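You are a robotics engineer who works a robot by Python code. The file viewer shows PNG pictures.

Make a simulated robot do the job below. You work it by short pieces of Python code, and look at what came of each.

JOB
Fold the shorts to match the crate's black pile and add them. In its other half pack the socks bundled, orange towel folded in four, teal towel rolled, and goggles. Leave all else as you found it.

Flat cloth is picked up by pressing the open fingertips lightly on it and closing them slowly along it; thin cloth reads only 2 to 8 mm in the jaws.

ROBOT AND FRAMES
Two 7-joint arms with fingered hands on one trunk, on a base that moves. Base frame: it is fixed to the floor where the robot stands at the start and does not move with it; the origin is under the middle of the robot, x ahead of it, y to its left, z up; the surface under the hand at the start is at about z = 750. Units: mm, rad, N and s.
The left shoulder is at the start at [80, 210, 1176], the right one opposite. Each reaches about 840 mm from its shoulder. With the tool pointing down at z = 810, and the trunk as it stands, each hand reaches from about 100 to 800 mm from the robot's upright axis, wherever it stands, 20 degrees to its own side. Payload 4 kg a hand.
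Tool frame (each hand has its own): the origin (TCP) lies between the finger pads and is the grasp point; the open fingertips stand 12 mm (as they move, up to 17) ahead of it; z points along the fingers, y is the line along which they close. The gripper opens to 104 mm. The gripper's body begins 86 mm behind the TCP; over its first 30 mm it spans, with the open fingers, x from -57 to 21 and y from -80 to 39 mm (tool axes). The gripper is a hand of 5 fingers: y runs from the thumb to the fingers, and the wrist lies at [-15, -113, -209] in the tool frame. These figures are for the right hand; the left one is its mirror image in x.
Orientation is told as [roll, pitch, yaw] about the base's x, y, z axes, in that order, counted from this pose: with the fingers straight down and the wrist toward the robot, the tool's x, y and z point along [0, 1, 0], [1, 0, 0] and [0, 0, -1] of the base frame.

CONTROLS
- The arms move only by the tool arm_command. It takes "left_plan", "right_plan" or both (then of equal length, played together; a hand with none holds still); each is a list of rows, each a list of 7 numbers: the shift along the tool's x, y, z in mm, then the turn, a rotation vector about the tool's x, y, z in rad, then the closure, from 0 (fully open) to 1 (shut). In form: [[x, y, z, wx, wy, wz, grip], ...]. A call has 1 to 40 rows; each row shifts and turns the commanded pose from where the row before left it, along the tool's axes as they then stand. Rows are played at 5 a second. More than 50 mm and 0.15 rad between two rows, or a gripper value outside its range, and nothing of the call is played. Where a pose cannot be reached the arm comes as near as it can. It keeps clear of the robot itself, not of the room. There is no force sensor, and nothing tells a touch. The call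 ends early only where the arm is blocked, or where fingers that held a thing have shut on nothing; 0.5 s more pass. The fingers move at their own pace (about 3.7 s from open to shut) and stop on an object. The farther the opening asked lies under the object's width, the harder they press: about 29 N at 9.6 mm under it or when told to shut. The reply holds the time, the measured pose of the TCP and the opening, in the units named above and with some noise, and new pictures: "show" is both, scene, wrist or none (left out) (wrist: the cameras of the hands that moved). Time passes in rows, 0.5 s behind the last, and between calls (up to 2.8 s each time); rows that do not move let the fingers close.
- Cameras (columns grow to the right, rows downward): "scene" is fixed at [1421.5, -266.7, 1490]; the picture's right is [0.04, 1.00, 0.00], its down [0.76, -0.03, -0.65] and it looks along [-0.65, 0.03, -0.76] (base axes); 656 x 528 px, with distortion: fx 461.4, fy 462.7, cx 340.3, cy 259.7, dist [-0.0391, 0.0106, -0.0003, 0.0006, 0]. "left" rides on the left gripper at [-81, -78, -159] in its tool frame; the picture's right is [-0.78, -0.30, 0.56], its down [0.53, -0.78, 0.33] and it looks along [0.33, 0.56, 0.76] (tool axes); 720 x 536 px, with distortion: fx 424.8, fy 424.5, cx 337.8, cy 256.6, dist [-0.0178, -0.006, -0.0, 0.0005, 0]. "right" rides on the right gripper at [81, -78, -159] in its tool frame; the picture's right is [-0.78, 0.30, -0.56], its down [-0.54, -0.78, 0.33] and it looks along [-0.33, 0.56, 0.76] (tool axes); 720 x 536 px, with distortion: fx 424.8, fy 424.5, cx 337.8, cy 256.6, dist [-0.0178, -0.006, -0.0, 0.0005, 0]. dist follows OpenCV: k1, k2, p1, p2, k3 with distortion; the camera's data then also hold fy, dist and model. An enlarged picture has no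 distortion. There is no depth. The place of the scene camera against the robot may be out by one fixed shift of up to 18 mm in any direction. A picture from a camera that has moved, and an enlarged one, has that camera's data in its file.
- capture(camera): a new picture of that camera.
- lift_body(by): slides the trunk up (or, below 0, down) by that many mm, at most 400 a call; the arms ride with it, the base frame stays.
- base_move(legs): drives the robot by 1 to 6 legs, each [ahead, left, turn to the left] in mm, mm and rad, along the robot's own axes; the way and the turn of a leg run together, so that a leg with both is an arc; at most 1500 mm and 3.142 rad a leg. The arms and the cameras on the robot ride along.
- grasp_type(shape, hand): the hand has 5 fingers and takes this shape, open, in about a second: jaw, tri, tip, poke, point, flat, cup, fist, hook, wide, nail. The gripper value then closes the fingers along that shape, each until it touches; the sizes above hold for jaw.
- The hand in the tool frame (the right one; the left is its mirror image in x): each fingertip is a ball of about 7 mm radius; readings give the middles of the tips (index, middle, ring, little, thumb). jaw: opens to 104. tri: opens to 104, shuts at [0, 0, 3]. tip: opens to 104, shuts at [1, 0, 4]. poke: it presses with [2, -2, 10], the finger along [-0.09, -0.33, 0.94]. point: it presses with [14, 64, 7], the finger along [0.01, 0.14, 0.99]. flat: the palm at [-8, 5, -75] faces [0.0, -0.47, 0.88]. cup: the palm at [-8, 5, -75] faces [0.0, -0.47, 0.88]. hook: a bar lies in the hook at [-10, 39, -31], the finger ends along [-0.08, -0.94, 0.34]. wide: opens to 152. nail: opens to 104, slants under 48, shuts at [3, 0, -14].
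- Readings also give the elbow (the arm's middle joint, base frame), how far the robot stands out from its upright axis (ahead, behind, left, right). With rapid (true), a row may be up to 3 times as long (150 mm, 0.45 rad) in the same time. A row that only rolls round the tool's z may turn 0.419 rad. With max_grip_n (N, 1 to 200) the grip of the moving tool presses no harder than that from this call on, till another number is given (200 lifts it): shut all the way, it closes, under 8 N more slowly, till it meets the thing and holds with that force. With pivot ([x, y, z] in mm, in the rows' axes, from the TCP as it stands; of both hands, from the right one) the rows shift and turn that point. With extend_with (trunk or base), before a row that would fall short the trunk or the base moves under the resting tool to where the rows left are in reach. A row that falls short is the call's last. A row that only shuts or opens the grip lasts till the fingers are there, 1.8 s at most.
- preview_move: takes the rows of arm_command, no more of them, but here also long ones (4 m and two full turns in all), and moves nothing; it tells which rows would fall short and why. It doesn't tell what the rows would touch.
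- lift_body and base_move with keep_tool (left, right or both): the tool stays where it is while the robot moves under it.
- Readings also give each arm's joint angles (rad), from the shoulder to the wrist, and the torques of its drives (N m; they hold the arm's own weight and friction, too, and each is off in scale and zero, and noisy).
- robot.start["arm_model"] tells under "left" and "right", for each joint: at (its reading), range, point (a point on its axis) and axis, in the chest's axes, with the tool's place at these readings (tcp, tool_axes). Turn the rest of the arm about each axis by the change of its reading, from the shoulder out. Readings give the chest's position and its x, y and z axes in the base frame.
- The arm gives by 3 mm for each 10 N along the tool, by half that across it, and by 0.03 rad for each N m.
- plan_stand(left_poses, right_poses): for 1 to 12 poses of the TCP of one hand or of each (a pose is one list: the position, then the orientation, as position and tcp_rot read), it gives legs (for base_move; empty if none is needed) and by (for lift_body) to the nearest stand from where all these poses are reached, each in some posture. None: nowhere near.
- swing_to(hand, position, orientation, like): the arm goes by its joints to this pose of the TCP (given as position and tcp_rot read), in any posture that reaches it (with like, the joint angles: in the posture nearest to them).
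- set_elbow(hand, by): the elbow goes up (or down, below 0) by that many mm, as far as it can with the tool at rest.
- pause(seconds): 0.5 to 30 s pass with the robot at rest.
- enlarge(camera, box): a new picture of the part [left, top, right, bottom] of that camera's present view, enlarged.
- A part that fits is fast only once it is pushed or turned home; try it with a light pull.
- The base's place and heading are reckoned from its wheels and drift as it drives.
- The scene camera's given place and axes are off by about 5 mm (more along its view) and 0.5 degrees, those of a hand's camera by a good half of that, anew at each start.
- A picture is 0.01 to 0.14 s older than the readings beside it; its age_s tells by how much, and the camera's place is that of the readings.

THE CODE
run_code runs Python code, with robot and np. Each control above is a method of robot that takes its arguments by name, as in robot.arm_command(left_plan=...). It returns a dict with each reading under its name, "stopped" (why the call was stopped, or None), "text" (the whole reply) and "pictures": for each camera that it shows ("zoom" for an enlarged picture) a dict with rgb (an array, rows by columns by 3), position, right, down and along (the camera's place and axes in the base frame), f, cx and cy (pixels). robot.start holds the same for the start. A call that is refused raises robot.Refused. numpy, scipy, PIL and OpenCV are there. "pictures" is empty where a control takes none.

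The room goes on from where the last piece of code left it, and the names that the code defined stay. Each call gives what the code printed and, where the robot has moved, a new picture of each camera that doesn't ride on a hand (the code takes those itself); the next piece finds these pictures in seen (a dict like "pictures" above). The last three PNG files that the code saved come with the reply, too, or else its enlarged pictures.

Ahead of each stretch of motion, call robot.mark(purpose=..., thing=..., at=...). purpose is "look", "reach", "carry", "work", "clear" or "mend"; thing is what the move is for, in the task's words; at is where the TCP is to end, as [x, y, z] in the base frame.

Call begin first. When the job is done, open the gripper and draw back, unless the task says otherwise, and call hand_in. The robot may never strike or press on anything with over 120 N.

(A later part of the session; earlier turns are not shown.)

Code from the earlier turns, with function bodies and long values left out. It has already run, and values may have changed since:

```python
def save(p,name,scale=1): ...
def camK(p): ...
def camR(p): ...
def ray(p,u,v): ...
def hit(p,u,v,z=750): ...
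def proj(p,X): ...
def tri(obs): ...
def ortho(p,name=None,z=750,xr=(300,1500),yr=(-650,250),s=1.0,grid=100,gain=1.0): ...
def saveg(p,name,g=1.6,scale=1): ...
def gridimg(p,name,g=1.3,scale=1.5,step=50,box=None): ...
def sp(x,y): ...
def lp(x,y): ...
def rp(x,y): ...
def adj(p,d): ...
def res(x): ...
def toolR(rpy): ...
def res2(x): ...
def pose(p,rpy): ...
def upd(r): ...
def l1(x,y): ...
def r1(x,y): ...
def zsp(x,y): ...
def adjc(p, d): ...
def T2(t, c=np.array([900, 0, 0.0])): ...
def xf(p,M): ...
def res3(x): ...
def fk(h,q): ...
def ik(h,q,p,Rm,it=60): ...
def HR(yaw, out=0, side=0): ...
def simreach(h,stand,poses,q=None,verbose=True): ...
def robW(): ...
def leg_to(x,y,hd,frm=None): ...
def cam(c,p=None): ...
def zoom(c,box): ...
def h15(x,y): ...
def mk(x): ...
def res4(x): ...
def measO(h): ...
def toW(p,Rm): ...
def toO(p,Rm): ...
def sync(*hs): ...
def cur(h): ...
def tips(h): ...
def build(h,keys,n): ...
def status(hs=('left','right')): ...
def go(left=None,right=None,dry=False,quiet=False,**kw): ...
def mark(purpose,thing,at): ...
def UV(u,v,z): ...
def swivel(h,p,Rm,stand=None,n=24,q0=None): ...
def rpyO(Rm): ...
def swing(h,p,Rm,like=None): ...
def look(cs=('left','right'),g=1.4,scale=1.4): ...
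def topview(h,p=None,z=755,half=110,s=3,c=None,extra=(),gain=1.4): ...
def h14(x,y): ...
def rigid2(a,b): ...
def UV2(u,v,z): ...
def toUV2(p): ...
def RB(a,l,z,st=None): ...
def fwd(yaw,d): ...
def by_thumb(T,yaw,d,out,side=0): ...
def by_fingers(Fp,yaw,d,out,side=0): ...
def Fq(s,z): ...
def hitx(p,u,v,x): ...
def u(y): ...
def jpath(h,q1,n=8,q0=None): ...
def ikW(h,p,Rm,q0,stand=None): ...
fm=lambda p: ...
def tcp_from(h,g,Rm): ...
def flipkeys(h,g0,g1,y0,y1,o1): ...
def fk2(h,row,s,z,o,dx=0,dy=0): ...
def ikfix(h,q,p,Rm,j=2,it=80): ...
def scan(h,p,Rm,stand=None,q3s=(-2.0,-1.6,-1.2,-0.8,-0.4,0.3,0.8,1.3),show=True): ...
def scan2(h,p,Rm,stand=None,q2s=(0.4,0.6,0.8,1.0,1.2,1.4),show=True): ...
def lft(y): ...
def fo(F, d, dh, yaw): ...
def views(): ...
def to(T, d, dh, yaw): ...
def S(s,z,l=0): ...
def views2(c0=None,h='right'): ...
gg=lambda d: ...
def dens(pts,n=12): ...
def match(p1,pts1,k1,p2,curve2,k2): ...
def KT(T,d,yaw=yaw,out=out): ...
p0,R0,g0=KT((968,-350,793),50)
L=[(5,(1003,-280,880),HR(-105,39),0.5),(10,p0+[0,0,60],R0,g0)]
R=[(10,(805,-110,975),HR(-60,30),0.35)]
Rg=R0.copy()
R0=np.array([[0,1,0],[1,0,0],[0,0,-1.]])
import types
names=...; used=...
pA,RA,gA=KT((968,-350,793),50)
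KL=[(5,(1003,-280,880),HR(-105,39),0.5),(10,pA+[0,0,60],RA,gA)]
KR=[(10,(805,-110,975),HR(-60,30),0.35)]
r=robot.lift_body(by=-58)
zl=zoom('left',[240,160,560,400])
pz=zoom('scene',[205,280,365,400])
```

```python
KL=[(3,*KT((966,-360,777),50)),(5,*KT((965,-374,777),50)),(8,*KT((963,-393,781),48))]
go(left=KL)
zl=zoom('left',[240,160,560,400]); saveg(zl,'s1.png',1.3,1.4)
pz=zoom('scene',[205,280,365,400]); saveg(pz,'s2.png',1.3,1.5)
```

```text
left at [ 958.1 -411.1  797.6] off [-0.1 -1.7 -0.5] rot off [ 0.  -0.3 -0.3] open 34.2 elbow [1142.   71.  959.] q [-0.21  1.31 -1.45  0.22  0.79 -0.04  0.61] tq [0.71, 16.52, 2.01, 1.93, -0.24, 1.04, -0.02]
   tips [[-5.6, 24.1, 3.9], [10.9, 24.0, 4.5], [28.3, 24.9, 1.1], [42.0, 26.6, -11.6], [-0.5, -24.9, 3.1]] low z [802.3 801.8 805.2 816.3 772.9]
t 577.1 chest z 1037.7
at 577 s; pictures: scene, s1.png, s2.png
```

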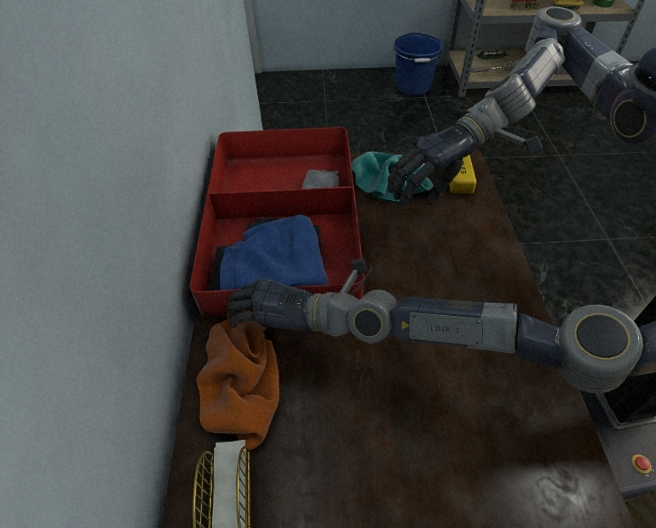

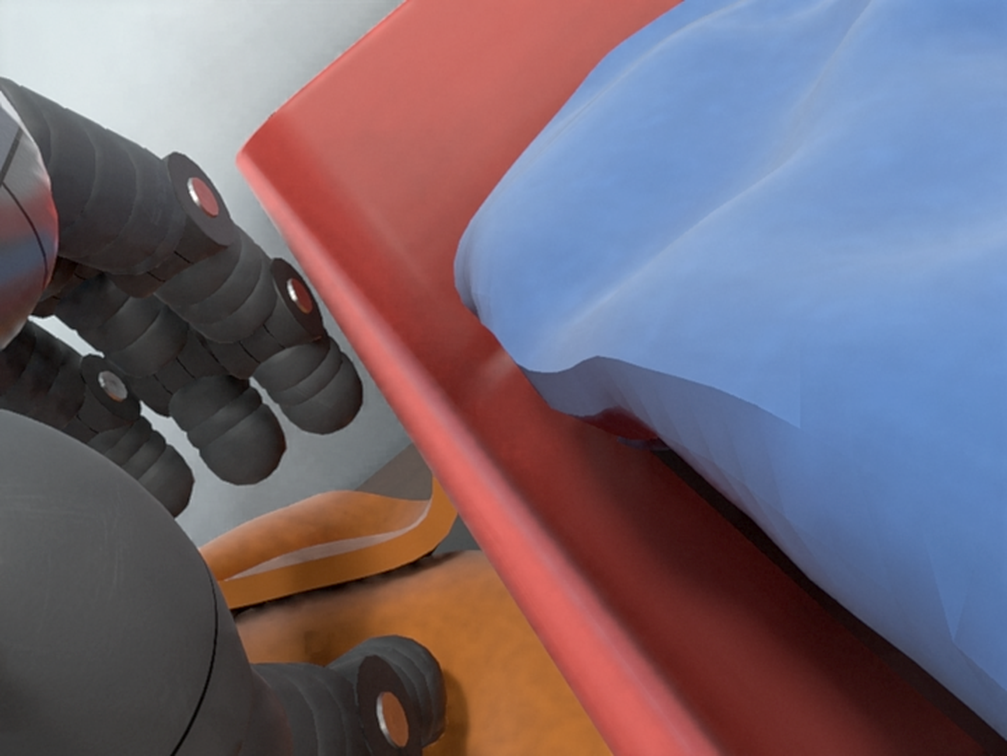

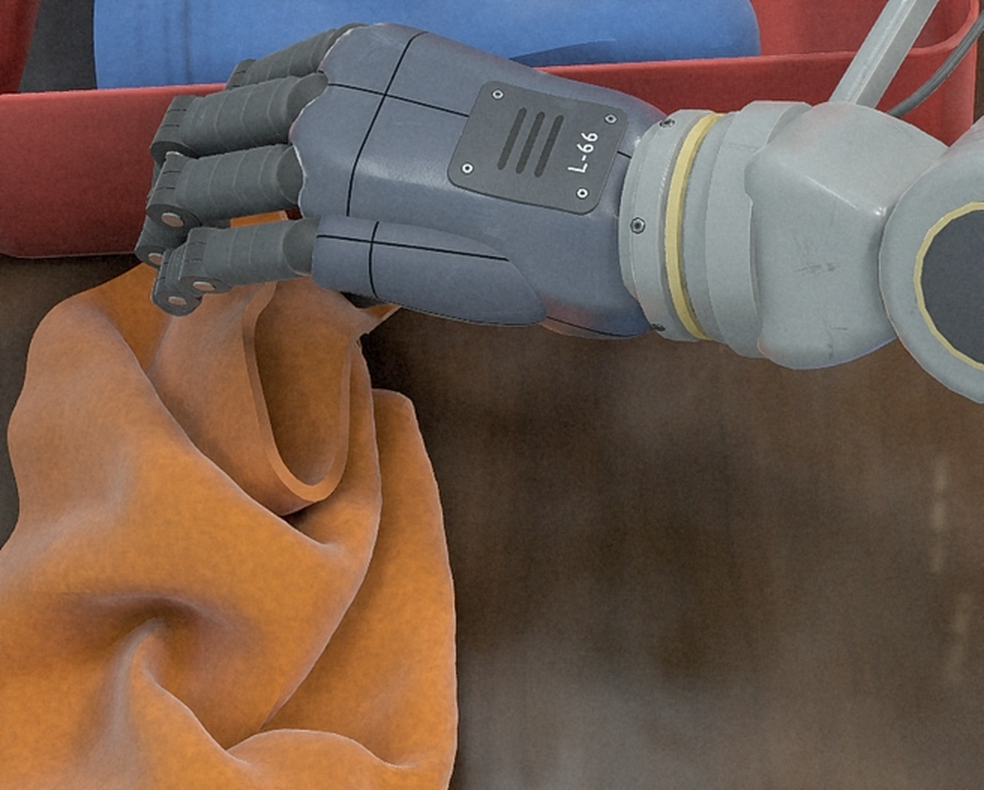

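```python
EA=match(zl,[(440,492),(425,535),(390,555),(330,570),(280,583),(235,595)],1.4,pz,[(283,213),(282,250),(275,283),(255,300),(248,330),(255,390),(275,450)],1.5)
print(tips('left'))
for q_ in [(60,300),(10,440),(150,265)]: print(hit(pz,q_[0]/1.5,q_[1]/1.5,785))
pl=cam('left'); saveg(pl,'s1.png',1.3,1.4)
pr=zoom('right',[60,100,380,340]); saveg(pr,'s2.png',1.3,1.4)
```

```text
(440, 492) [ 941.3 -416.4  787.9] 1.59 [283. 213.]
(425, 535) [ 946.  -415.8  785.4] 0.15 [283. 225.]
(390, 555) [ 952.1 -415.3  786.6] 0.03 [282. 241.]
(330, 570) [ 960.3 -414.3  791.4] 0.01 [281. 256.]
(280, 583) [ 967.3 -414.1  794.9] 0.05 [278. 269.]
(235, 595) [ 973.3 -413.6  798.3] 0.1 [276. 280.]
[[ 946.70950161 -430.07286639  809.28570258]
 [ 962.47000881 -434.97484806  808.84186879]
 [ 979.54134989 -438.52363216  812.17435211]
 [ 994.44228947 -436.14904345  823.31855815]
 [ 962.7371094  -393.94633482  779.86395033]]
[ 968.42529853 -478.0896716   785.        ]
[1013.73855561 -485.89165803  785.        ]
[ 957.60049497 -453.4723013   785.        ]
at 577 s; pictures: s1.png, s2.png
```

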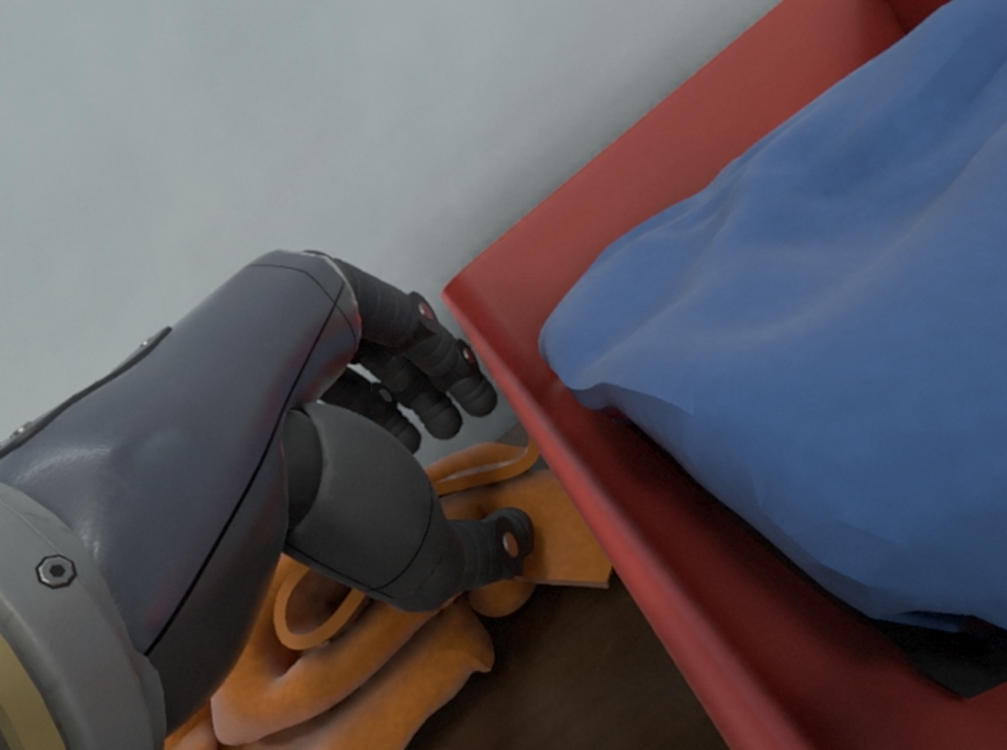

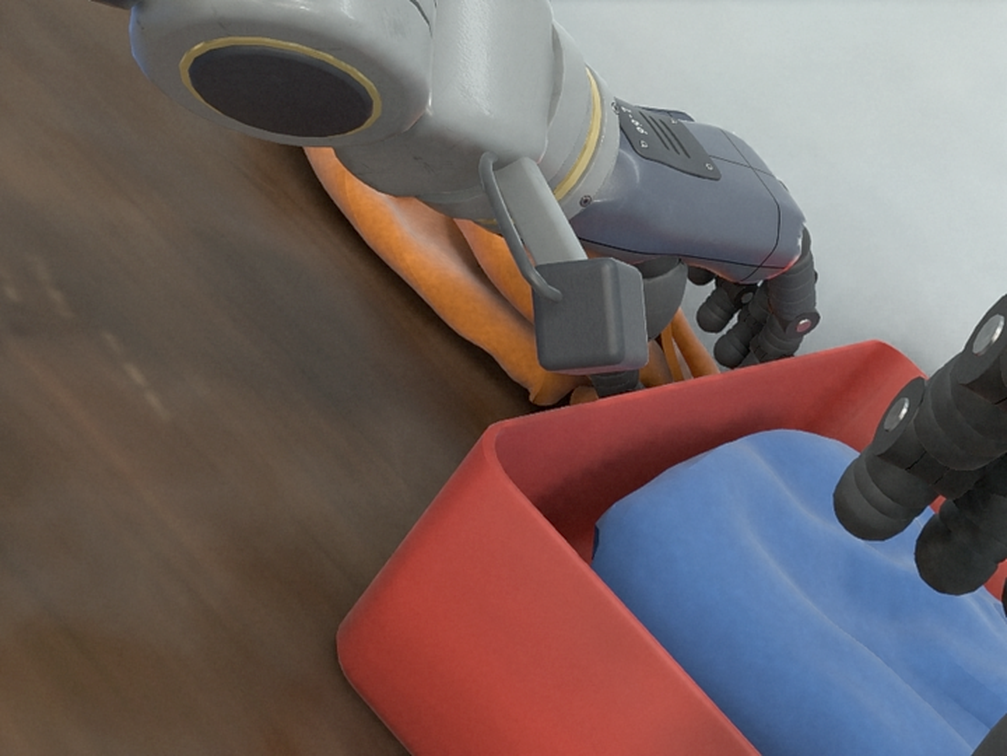

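```python
mark('carry','orange towel',(985,-200,790))
KL=[(2,*KT((963,-392,772),48)),(6,*KT((966,-352,773),50,-106,30)),(12,*KT((974,-285,775),52,-108,22))]
go(left=KL,dry=True,quiet=False)
go(left=KL)
pl=cam('left'); saveg(pl,'s1.png',1.3,1.4)
pz=zoom('scene',[195,280,395,460]); saveg(pz,'s2.png',1.3,1.5)
```

```text
left max step 11.9 rot 0.035
every row is in reach
left fingertips at the last pose, as now bent (base frame): [[989.0, -320.0, 792.0], [1006.0, -325.0, 792.0], [1022.0, -330.0, 796.0], [1036.0, -331.0, 808.0], [1008.0, -278.0, 775.0]]
left model: max err 0.3 lowest elbow [1134.   71.  957.] last elbow [1240.   85.  962.] q [ 0.13  1.32 -1.5   0.93  0.72 -0.56  0.72]
left at [ 967.6 -306.3  787.2] off [ 0.7  0.5 -0.3] rot off [ 0.  -0.3  0. ] open 37.7 elbow [1238.   90.  943.] q [ 0.13  1.26 -1.38  0.95  0.66 -0.61  0.65] tq [0.66, 13.86, 4.58, 2.79, -0.59, 0.91, 0.03]
   tips [[-5.8, 26.4, 3.9], [10.6, 26.1, 3.5], [27.7, 25.5, 0.5], [43.4, 29.3, -11.9], [1.1, -26.8, 2.9]] low z [786.4 786.7 789.4 802.4 767.5]
t 580.0 chest z 1037.8
at 580 s; pictures: scene, s1.png, s2.png
```

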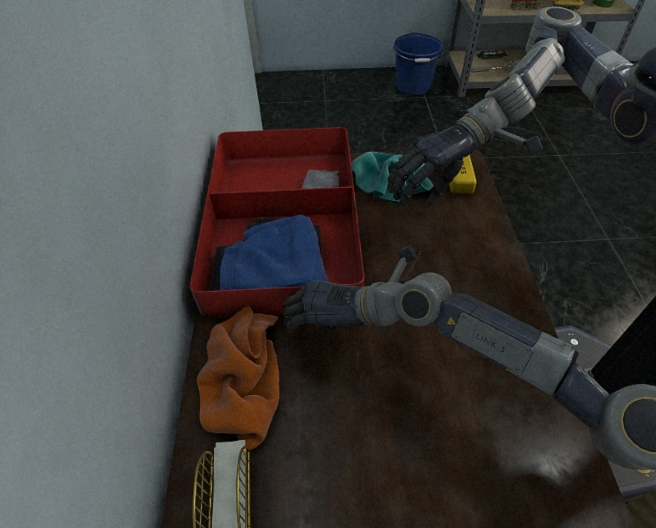

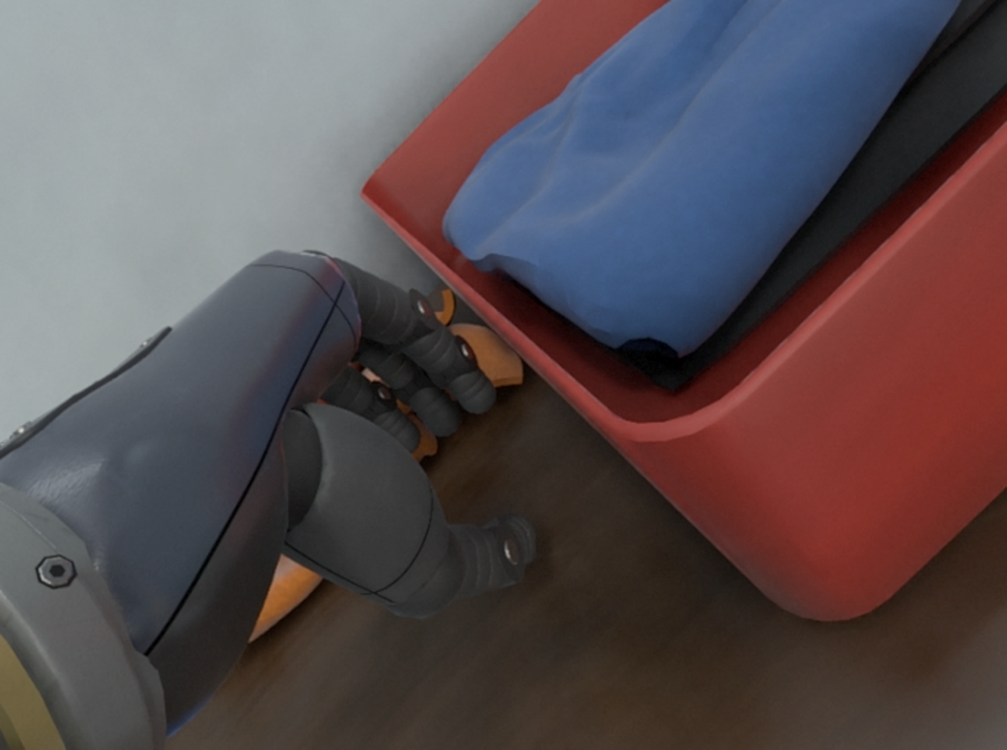

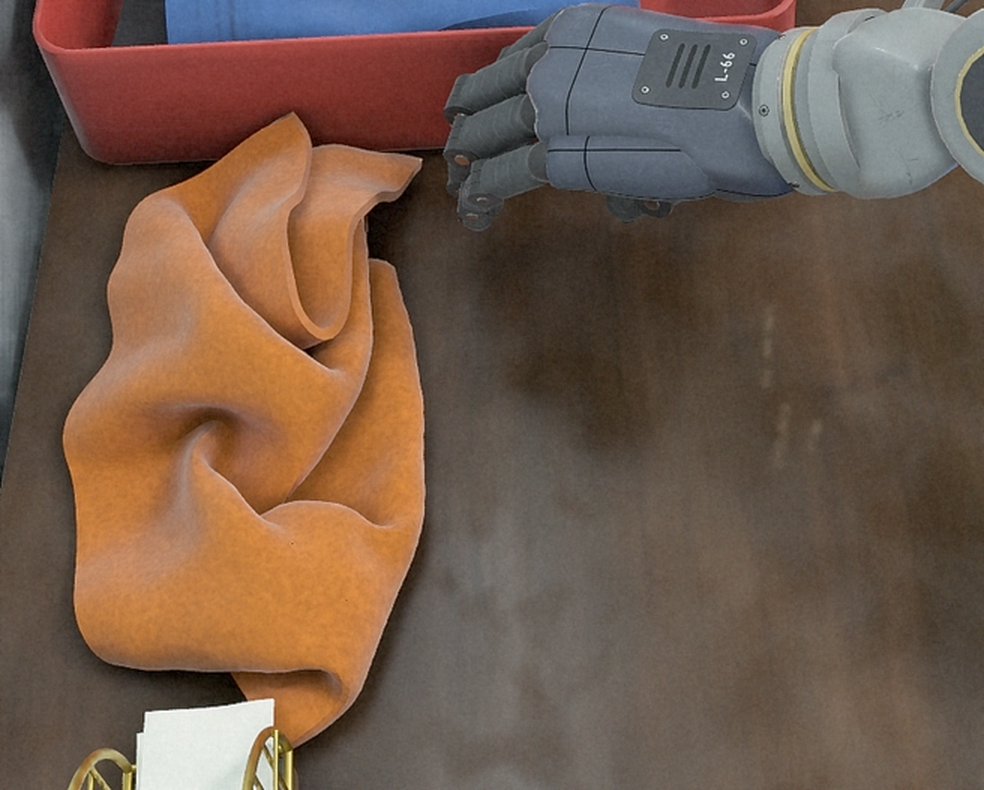

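```python
KL=[(3,(990,-295,835),HR(-110,24),0.6),(12,(1170,-230,930),HR(-122,28),0.55)]
KR=[(3,(815,-125,918),HR(-61,30),0.4),(12,(955,-300,885),HR(-70,35),0.7)]
go(left=KL,right=KR,dry=True)
```

```text
left max step 30.6 rot 0.025
right max step 38.2 rot 0.020
every row is in reach
left fingertips at the last pose, as now bent (base frame): [[1184.0, -235.0, 939.0], [1199.0, -243.0, 939.0], [1214.0, -250.0, 942.0], [1229.0, -255.0, 955.0], [1213.0, -197.0, 915.0]]
right fingertips at the last pose, as now bent (base frame): [[1008.0, -323.0, 904.0], [992.0, -329.0, 904.0], [976.0, -334.0, 908.0], [960.0, -332.0, 917.0], [978.0, -263.0, 858.0]]
left model: max err 0.0 lowest elbow [1247.   91.  948.] last elbow [1391.  198.  971.] q [ 0.79  1.37 -1.21  1.3   1.61 -0.76 -0.36]
right model: max err 0.3 lowest elbow [606.  42. 970.] last elbow [606.  42. 970.] q [ 0.5   1.35 -1.47  1.38  0.31 -0.74  1.11]
at 580 s; pictures: scene
```

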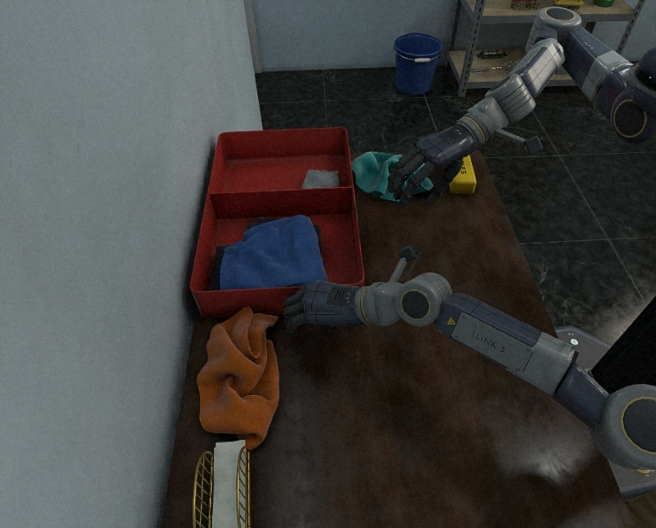

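```python
mark('reach','orange towel',(1000,-410,795))
go(left=KL,right=KR)
pz=zoom('scene',[205,290,305,390]); saveg(pz,'s2.png',1.2,1.8)
pl=cam('left'); pr=cam('right')
for nm,p_,fn in (('left',pl,'s1.png'),('right',pr,'s3.png')):
    c_=proj(p_,np.array([1000,-400,795.])); print(c_)
    c_=np.ravel(c_); hw=90 if nm=='left' else 130
    z_=zoom(nm,[int(c_[0]-hw),int(c_[1]-hw*.75),int(c_[0]+hw),int(c_[1]+hw*.75)]); saveg(z_,fn,1.3,1.5)
    if nm=='left': zl=z_
    else: zr=z_
```

```text
left at [1169.9 -231.2  929.7] off [-0.1 -1.2 -0.3] rot off [ 0.  -0.3 -0.1] open 46.4 elbow [1389.  198.  967.] q [ 0.79  1.36 -1.18  1.31  1.58 -0.78 -0.35] tq [0.32, 12.01, 5.64, 1.96, 0.16, 1.34, 0.05]
   tips [[-5.8, 29.9, 3.5], [10.3, 31.2, 3.7], [27.3, 30.6, -0.3], [42.4, 33.5, -11.4], [-0.7, -31.7, 2.3]] low z [933.5 934.  937.4 948.6 905.9]
right at [ 956.4 -299.7  884.2] off [ 1.4  0.3 -0.8] rot off [ 0.1  0.1 -0.1] open 32.0 elbow [606.  42. 969.] q [ 0.5   1.35 -1.47  1.4   0.3  -0.75  1.11] tq [0.48, 12.46, 7.79, 2.28, -0.55, 0.86, 0.01]
   tips [[5.4, 22.9, 3.8], [-10.0, 22.6, 4.2], [-26.7, 23.8, 0.8], [-41.8, 26.3, -11.9], [0.7, -23.2, 2.8]] low z [887.2 886.7 890.2 902.1 861.6]
t 583.4 chest z 1037.7
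[[462.96048852 227.36915504]]
[[238.75599787 318.4939158 ]]
at 583 s; pictures: scene, s2.png, s1.png, s3.png
```

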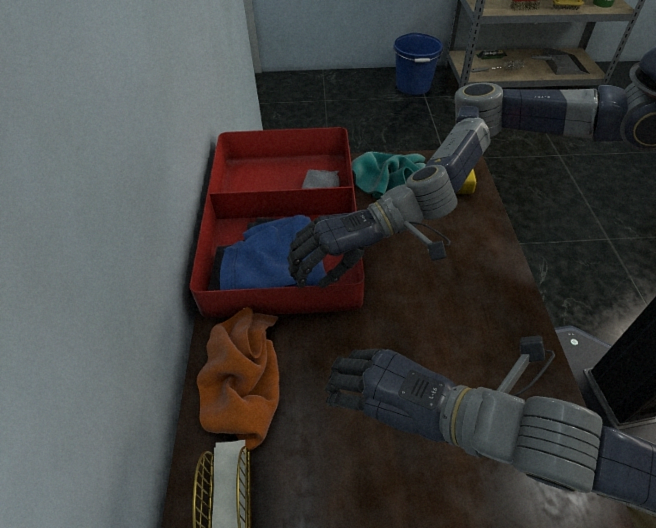

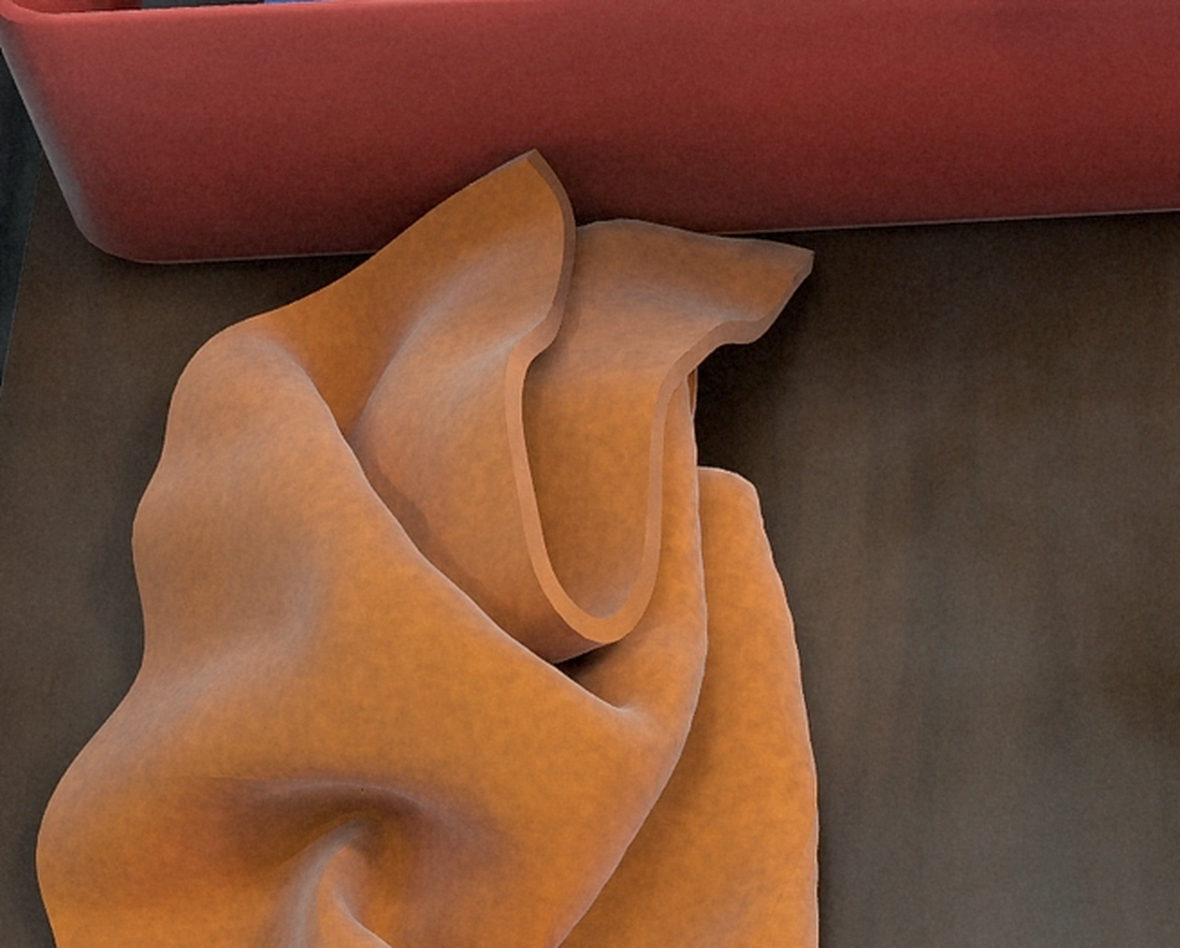

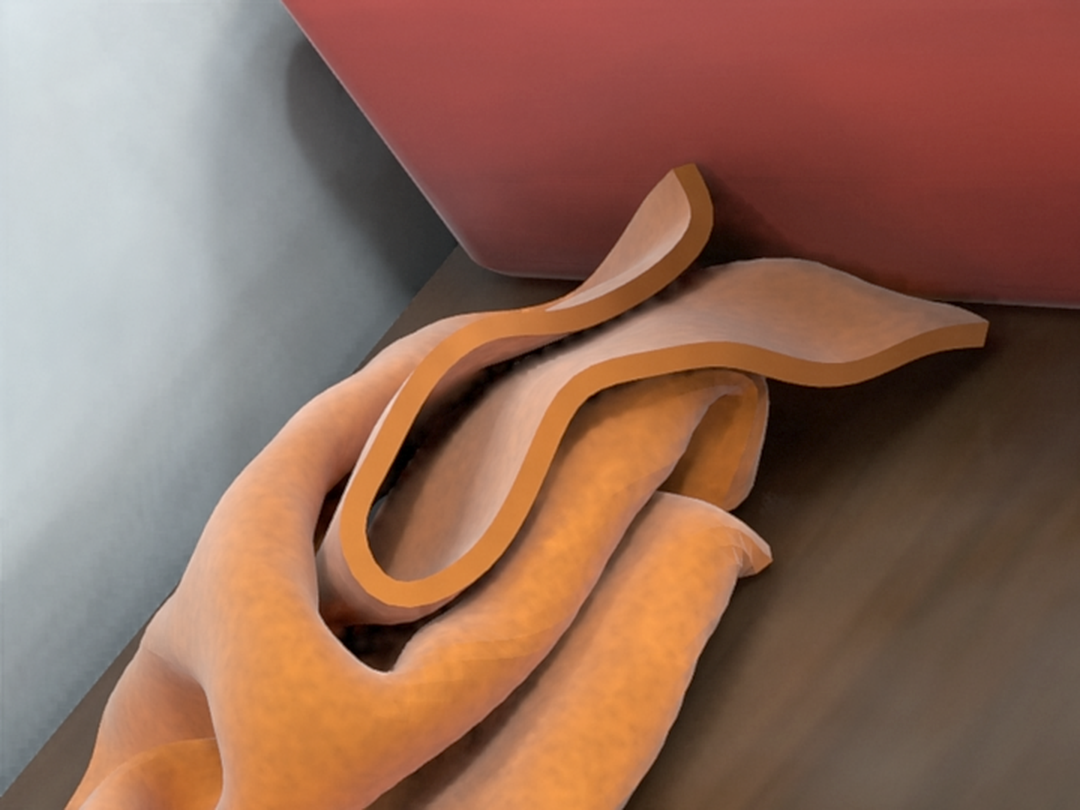

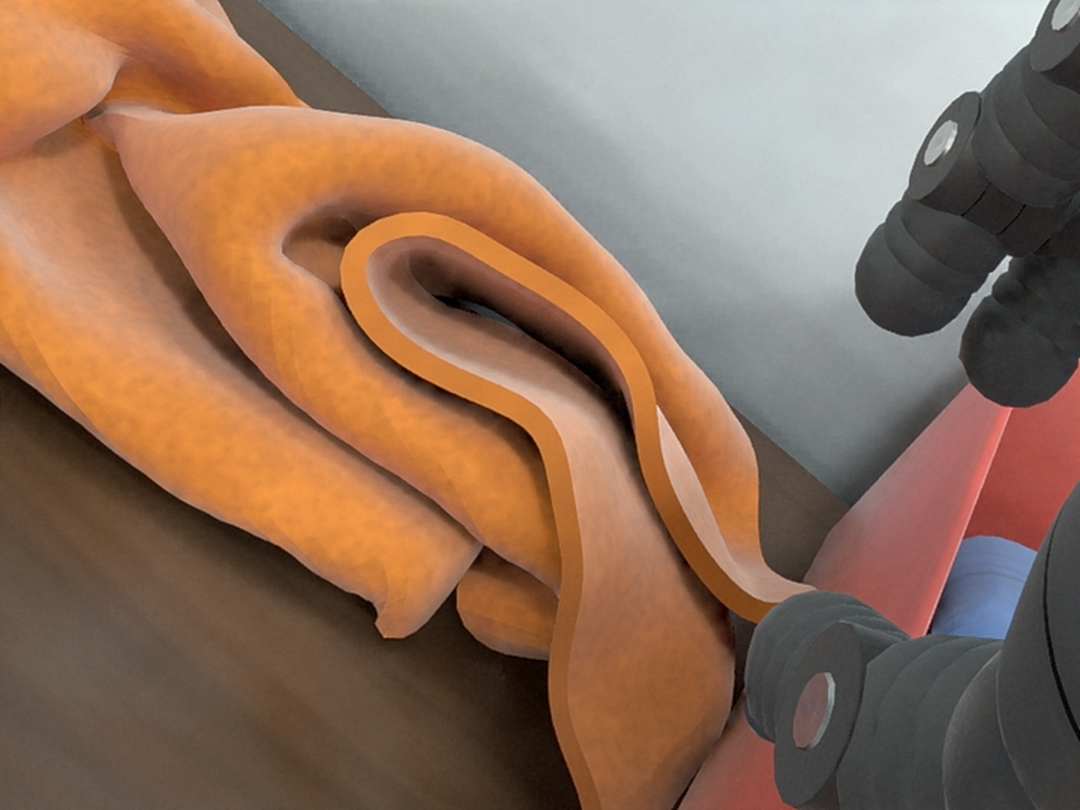

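```python
edgeL=[(685,168),(702,200),(700,235),(670,270),(620,300),(570,320),(500,325),(465,338),(425,375),(385,440),(355,510),(358,560),(385,592),(420,596),(465,572),(505,530),(535,465),(560,410),(590,380),(660,362),(730,353),(800,372),(850,373),(920,345),(985,335)]
print('A leg');EA=match(zl,edgeL[:13],1.5,pz,[(533,153),(560,190),(571,225),(566,280),(555,325),(535,350),(516,370),(513,420),(525,510),(548,585),(585,628),(605,633)],1.8)
print('B leg');EB=match(zl,edgeL[13:],1.5,pz,[(605,633),(635,610),(652,560),(657,480),(660,410),(680,370),(720,335),(755,333),(785,300),(812,260)],1.8)
E=np.vstack([EA,EB]); print(np.linalg.norm(np.diff(E,axis=0),axis=1).sum())
print('valley',tri([(pz,345/1.8,440/1.8),(zl,500/1.5,312/1.5)]))
for X in E[[0,5,7,9,16,18,24]]: print(np.round(X),np.round(proj(zr,X)*1.5))
```

```text
A leg
(685, 168) [ 939.9 -416.9  792.8] 0.01 [542. 165.]
(702, 200) [ 942.8 -413.8  787.6] 0.04 [561. 193.]
(700, 235) [ 948.3 -412.   784.5] 0.09 [571. 225.]
(670, 270) [ 957.5 -411.9  784.7] 0.12 [567. 266.]
(620, 300) [ 969.1 -411.8  789. ] 0.14 [560. 306.]
(570, 320) [ 978.7 -412.6  793.9] 0.02 [547. 335.]
(500, 325) [ 989.6 -413.5  803.9] 0.05 [529. 357.]
(465, 338) [ 995.7 -414.8  806.8] 0.05 [516. 378.]
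(425, 375) [1006.  -414.1  808.8] 0.28 [513. 420.]
(385, 440) [1020.8 -411.1  808.4] 0.06 [523. 495.]
(355, 510) [1035.3 -406.4  807. ] 0.18 [544. 572.]
(358, 560) [1042.7 -400.8  804. ] 0.06 [576. 617.]
(385, 592) [1043.9 -396.4  799.1] 0.48 [605. 633.]
B leg
(420, 596) [1039.4 -397.7  792. ] 0.01 [605. 633.]
(465, 572) [1032.9 -392.1  792.1] 0.07 [639. 598.]
(505, 530) [1023.3 -390.3  792.7] 0.25 [653. 547.]
(535, 465) [1012.2 -389.8  796.7] 0.27 [657. 480.]
(560, 410) [1002.9 -389.6  799.9] 0.0 [659. 428.]
(590, 380) [ 995.9 -388.4  799.9] 0.04 [668. 393.]
(660, 362) [ 985. -386.  793.] 0.04 [690. 361.]
(730, 353) [ 975.5 -382.6  785.6] 0.06 [717. 338.]
(800, 372) [ 965.1 -385.2  769.5] 0.06 [717. 338.]
(850, 373) [ 962.2 -377.8  767.1] 0.07 [757. 330.]
(920, 345) [ 951.7 -372.6  763.6] 0.11 [790. 293.]
(985, 335) [ 941.2 -370.9  755.4] 0.01 [805. 270.]
259.22076140653564
valley (array([ 977.13446139, -451.39564641,  776.88547191]), [np.float64(10.153466509470924), np.float64(10.15346650947081)])
[ 940. -417.  793.] [[817. 589.]]
[ 979. -413.  794.] [[658. 460.]]
[ 996. -415.  807.] [[633. 349.]]
[1021. -411.  808.] [[527. 260.]]
[1012. -390.  797.] [[475. 377.]]
[ 996. -388.  800.] [[553. 429.]]
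[ 941. -371.  755.] [[606. 852.]]
at 583 s; pictures: none, as the robot has not moved
```

```python
def KT(T_,d,yaw,out): return by_thumb(np.array(T_,float),yaw,d,out)
KR=[(5,*KT((996,-365,835),44,-76,35)),(8,*KT((1000,-395,810),44,-76,35)),(10,*KT((1000,-410,800),44,-76,35)),(13,*KT((997,-427,793),42,-76,35))]
go(right=KR,dry=True)
go(right=KR)
def cl(c0,hw=(90,110,50),g=1.3,cams_=('left','right','scene'),sc=1.4):
    global ZZ
    ZZ={}
    for nm,h_,fn in zip(('left','right','scene'),hw,('s1.png','s2.png','s3.png')):
        if nm not in cams_: continue
        p_=cam(nm); H_,W_=p_['rgb'].shape[:2]
        c_=np.ravel(proj(p_,np.array(c0,float)))
        cx=min(max(c_[0],h_),W_-h_); cy=min(max(c_[1],h_*.75),H_-h_*.75)
        z_=zoom(nm,[int(cx-h_),int(cy-h_*.75),int(cx+h_),int(cy+h_*.75)]); saveg(z_,fn,g,sc); ZZ[nm]=z_
cl((990,-420,798))
```

```text
right max step 24.2 rot 0.021
every row is in reach
right fingertips at the last pose, as now bent (base frame): [[1052.0, -451.0, 817.0], [1035.0, -456.0, 817.0], [1020.0, -460.0, 820.0], [1004.0, -458.0, 832.0], [1035.0, -415.0, 791.0]]
right model: max err 0.2 lowest elbow [739.  15. 964.] last elbow [793.  21. 968.] q [-0.15  1.34 -1.4   0.15  0.39 -0.22  1.03]
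right at [1002.6 -443.3  807. ] off [ 1.9 -1.3 -0.5] rot off [0.1 0.  0.2] open 25.9 elbow [790.  21. 967.] q [-0.14  1.35 -1.37  0.17  0.37 -0.23  1.02] tq [0.14, 16.95, 0.62, 1.98, -0.21, 0.99, 0.05]
   tips [[6.1, 20.9, 4.2], [-10.8, 20.8, 4.0], [-27.5, 20.7, 1.0], [-42.1, 23.1, -11.9], [-0.2, -21.8, 2.8]] low z [808.5 808.6 811.  823.  785.2]
t 586.6 chest z 1037.8
at 587 s; pictures: scene, s1.png, s2.png, s3.png
```

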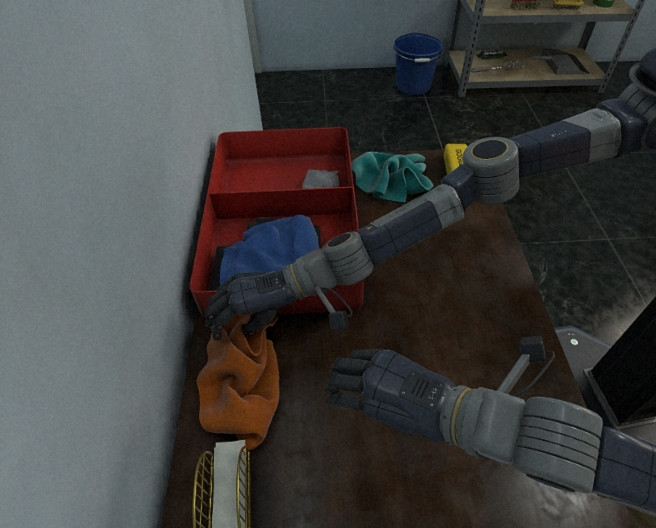

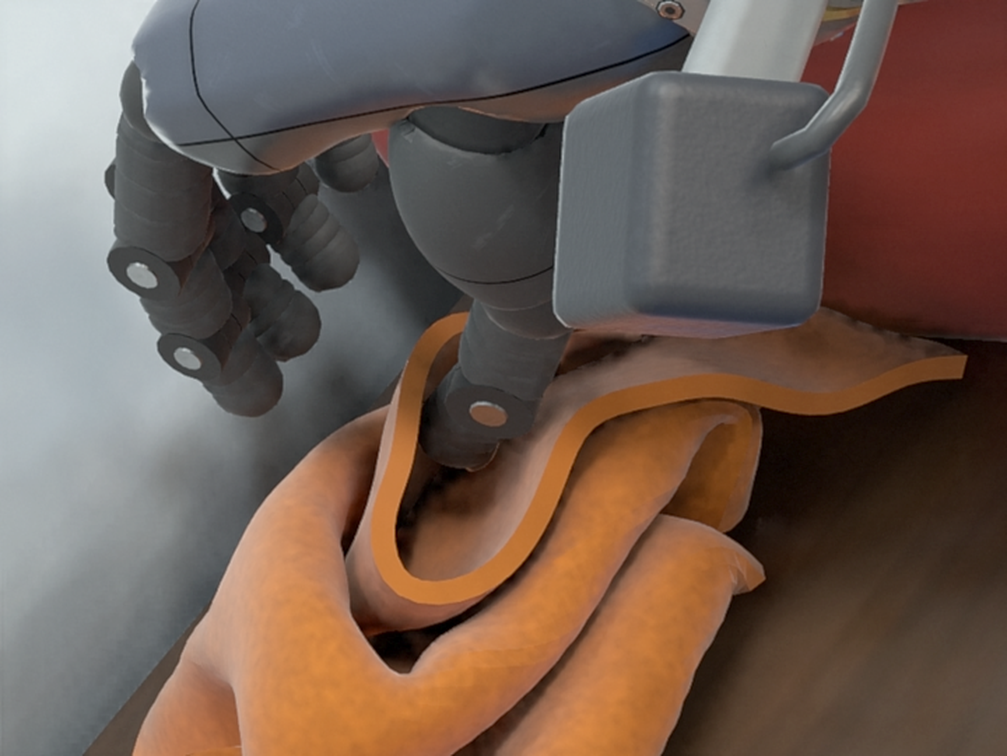

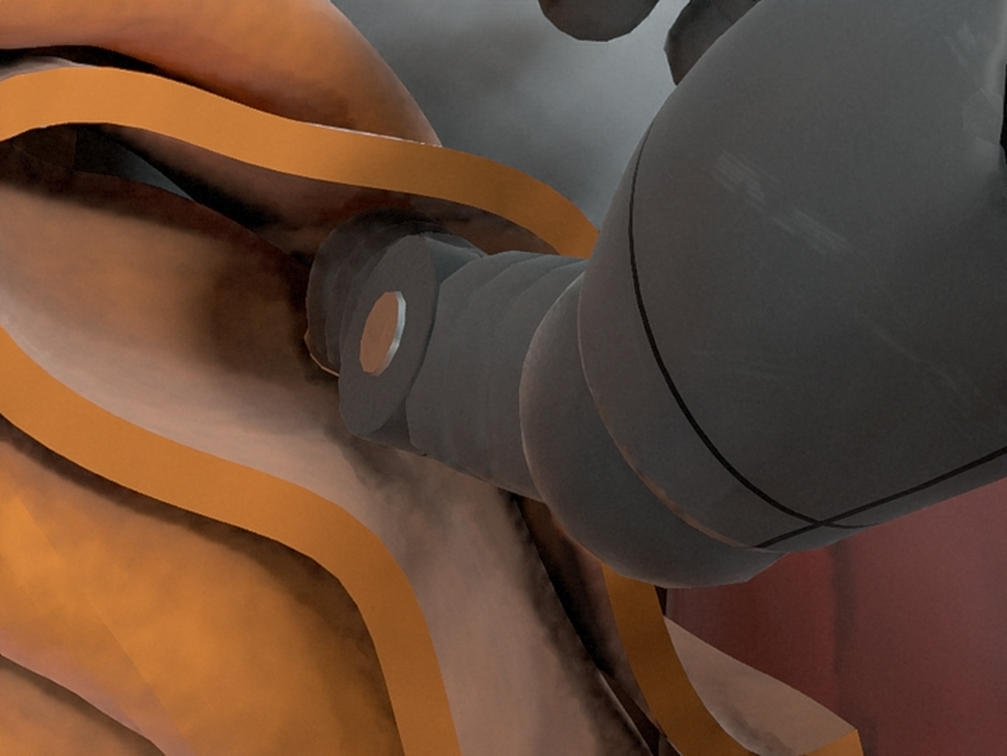

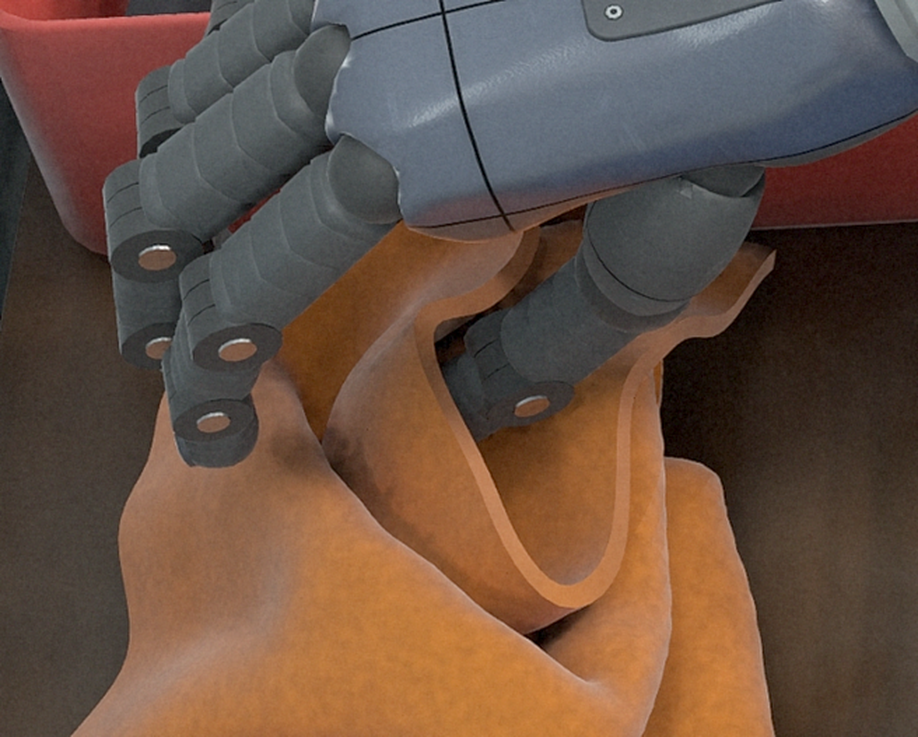

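```python
p_,R_,g_=KT((991,-425,797),17,-76,35)
KR=[(2,*KT((994,-426,795),34,-76,35)),(5,p_,R_,g_),(6,p_,R_,1.0),(7,p_,R_,1.0),(8,p_,R_,1.0),(12,p_+[5,15,45],R_,1.0)]
go(right=KR,max_grip_n=14)
cl(p_+[0,15,30],hw=(130,180,70))
```

```text
right at [ 998.6 -415.5  848.1] off [ 1.4 -0.4 -1.2] rot off [0.2 0.1 0.1] open 2.9 elbow [730.  13. 975.] q [ 0.06  1.37 -1.42  0.61  0.31 -0.48  1.1 ] tq [-0.01, 16.94, 4.22, 1.92, -0.3, 1.06, -0.01]
   tips [[5.9, 7.9, 3.6], [-10.8, 6.6, 3.2], [-26.8, 1.9, 0.7], [-42.9, 3.5, -11.9], [1.5, -8.2, 2.6]] low z [842.6 842.3 841.7 852.9 834.3]
t 590.3 chest z 1037.4
at 590 s; pictures: scene, s1.png, s2.png, s3.png
```

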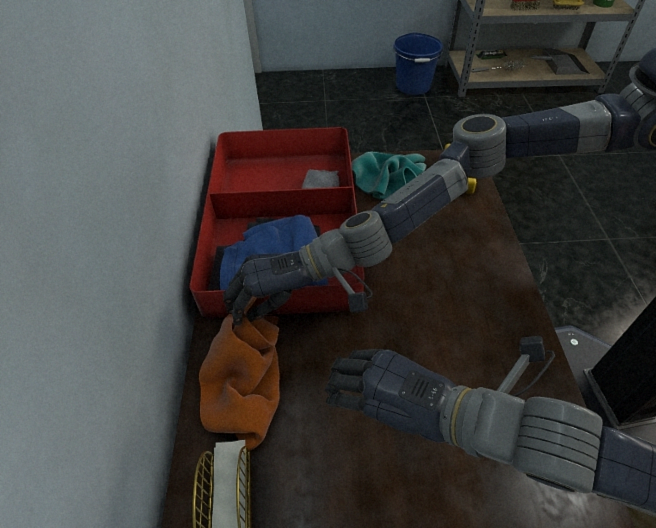

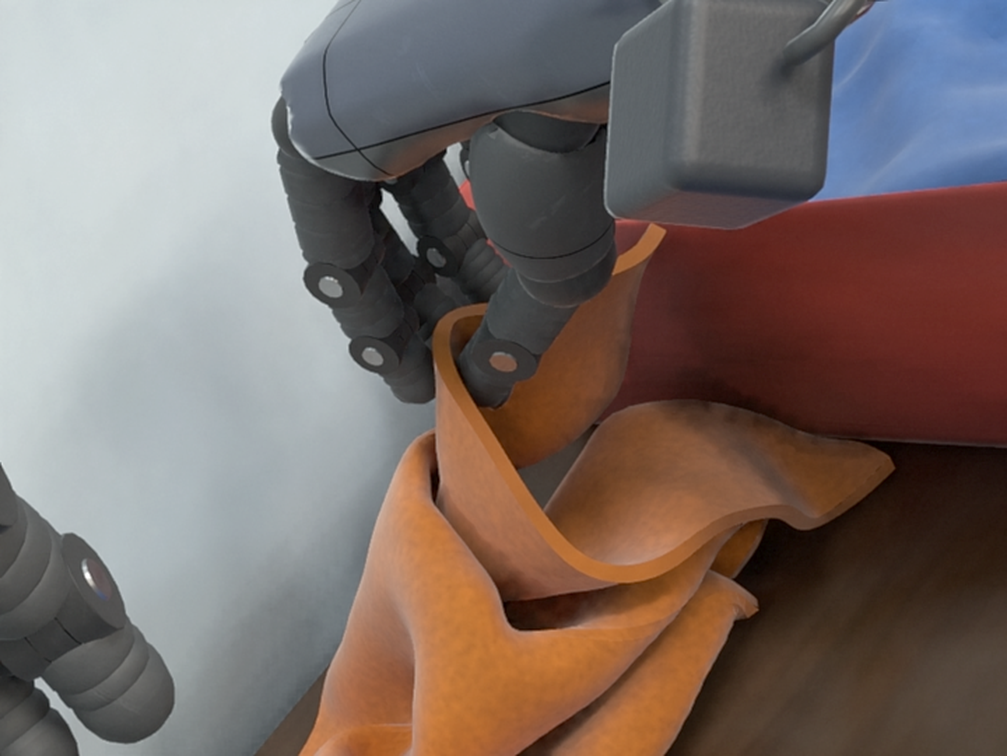

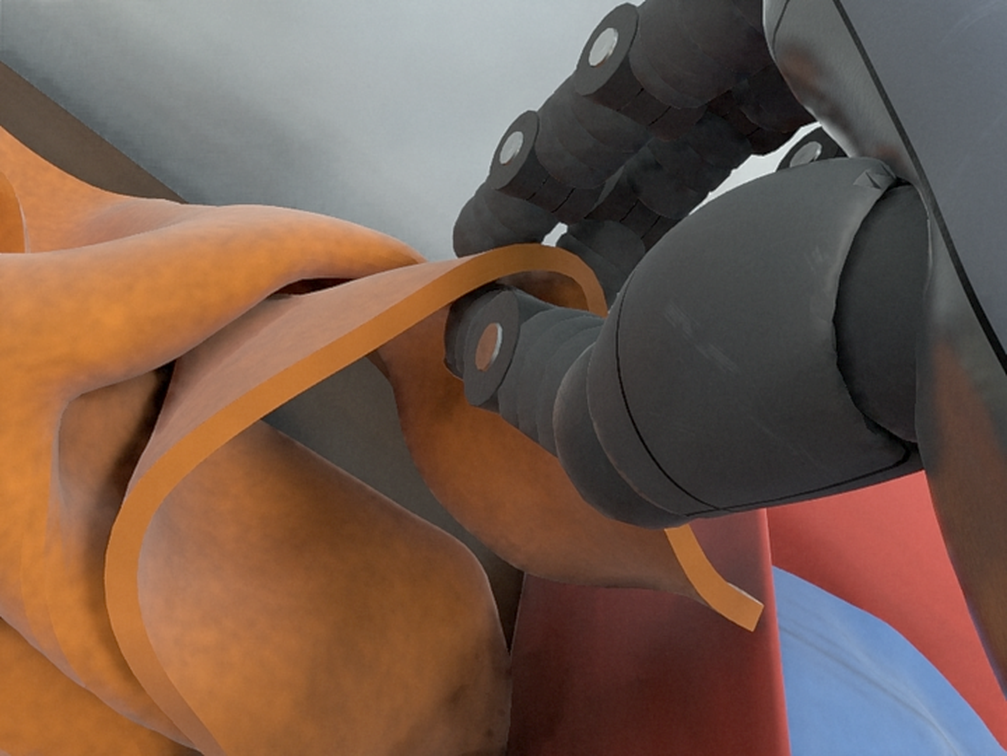

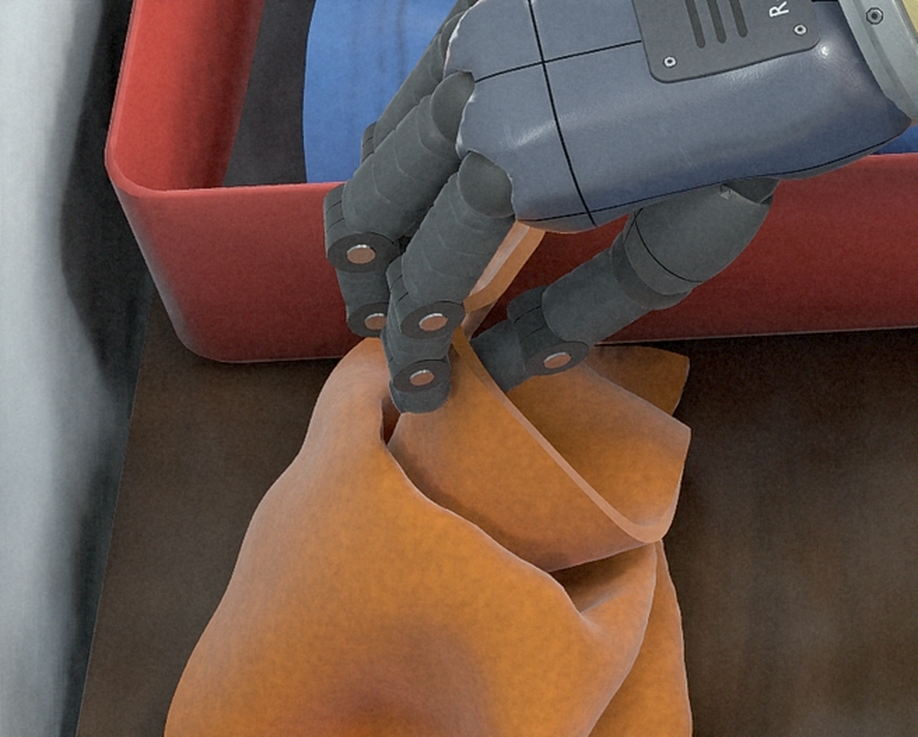

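```python
mark('carry','orange towel',(985,-190,1060))
r=robot.lift_body(by=140); upd(r); print(r['stopped']); sync()
KR=[(14,(1000,-215,1065),HR(-68,30),1.0)]
KL=[(14,(1200,-130,960),HR(-128,30),0.55)]
go(left=KL,right=KR,dry=True)
```

```text
None
left max step 10.8 rot 0.008
right max step 15.3 rot 0.011
every row is in reach
left fingertips at the last pose, as now bent (base frame): [[1206.0, -133.0, 973.0], [1219.0, -143.0, 974.0], [1234.0, -152.0, 977.0], [1249.0, -157.0, 989.0], [1242.0, -93.0, 944.0]]
right fingertips at the last pose, as now bent (base frame): [[1040.0, -211.0, 1067.0], [1024.0, -217.0, 1067.0], [1007.0, -218.0, 1066.0], [991.0, -220.0, 1078.0], [1030.0, -200.0, 1060.0]]
left model: max err 0.0 lowest elbow [1392.  306. 1009.] last elbow [1392.  306. 1009.] q [ 1.15  0.99 -1.31  1.56  1.67 -0.81 -0.75]
right model: max err 0.0 lowest elbow [ 717.   12. 1117.] last elbow [ 620.   29. 1140.] q [ 0.45  1.45 -1.42  1.63  0.47 -1.05  1.12]
at 593 s; pictures: scene
```

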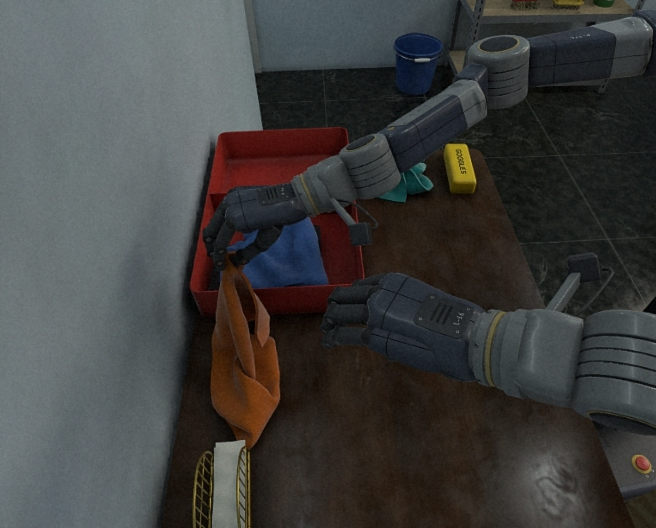

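```python
go(left=KL,right=KR)
pl=cam('left'); saveg(pl,'s1.png',1.3,1.4)
pr=cam('right'); saveg(pr,'s2.png',1.3,1.4)
pz=zoom('scene',[180,170,440,430]); saveg(pz,'s3.png',1.3,1.6)
```

```text
left at [1198.9 -128.5  961.5] off [-1.1  1.5  1.5] rot off [ 0.2 -0.1  0.1] open 46.4 elbow [1390.  310. 1010.] q [ 1.16  0.99 -1.3   1.57  1.66 -0.81 -0.74] tq [-0.16, 9.44, 5.08, 3.76, 0.54, 0.91, 0.02]
   tips [[-7.0, 31.0, 3.7], [10.3, 31.2, 3.7], [27.3, 30.6, -0.3], [42.4, 33.5, -11.4], [-0.7, -31.7, 2.3]] low z [966.7 966.8 970.  981.  936.8]
right at [ 999.6 -214.  1066.2] off [-0.4  1.   1.2] rot off [-0.1 -0.2 -0.3] open 2.5 elbow [ 618.   30. 1141.] q [ 0.44  1.45 -1.42  1.64  0.46 -1.06  1.13] tq [-0.01, 11.8, 7.92, 0.71, -0.68, 1.0, -0.02]
   tips [[5.9, 7.9, 3.6], [-10.8, 6.6, 3.2], [-26.8, 1.9, 0.7], [-42.9, 3.5, -11.9], [1.5, -8.2, 2.6]] low z [1060.1 1059.7 1059.5 1071.2 1052.8]
t 598.9 chest z 1179.6
at 600 s; pictures: scene, s1.png, s2.png, s3.png
```

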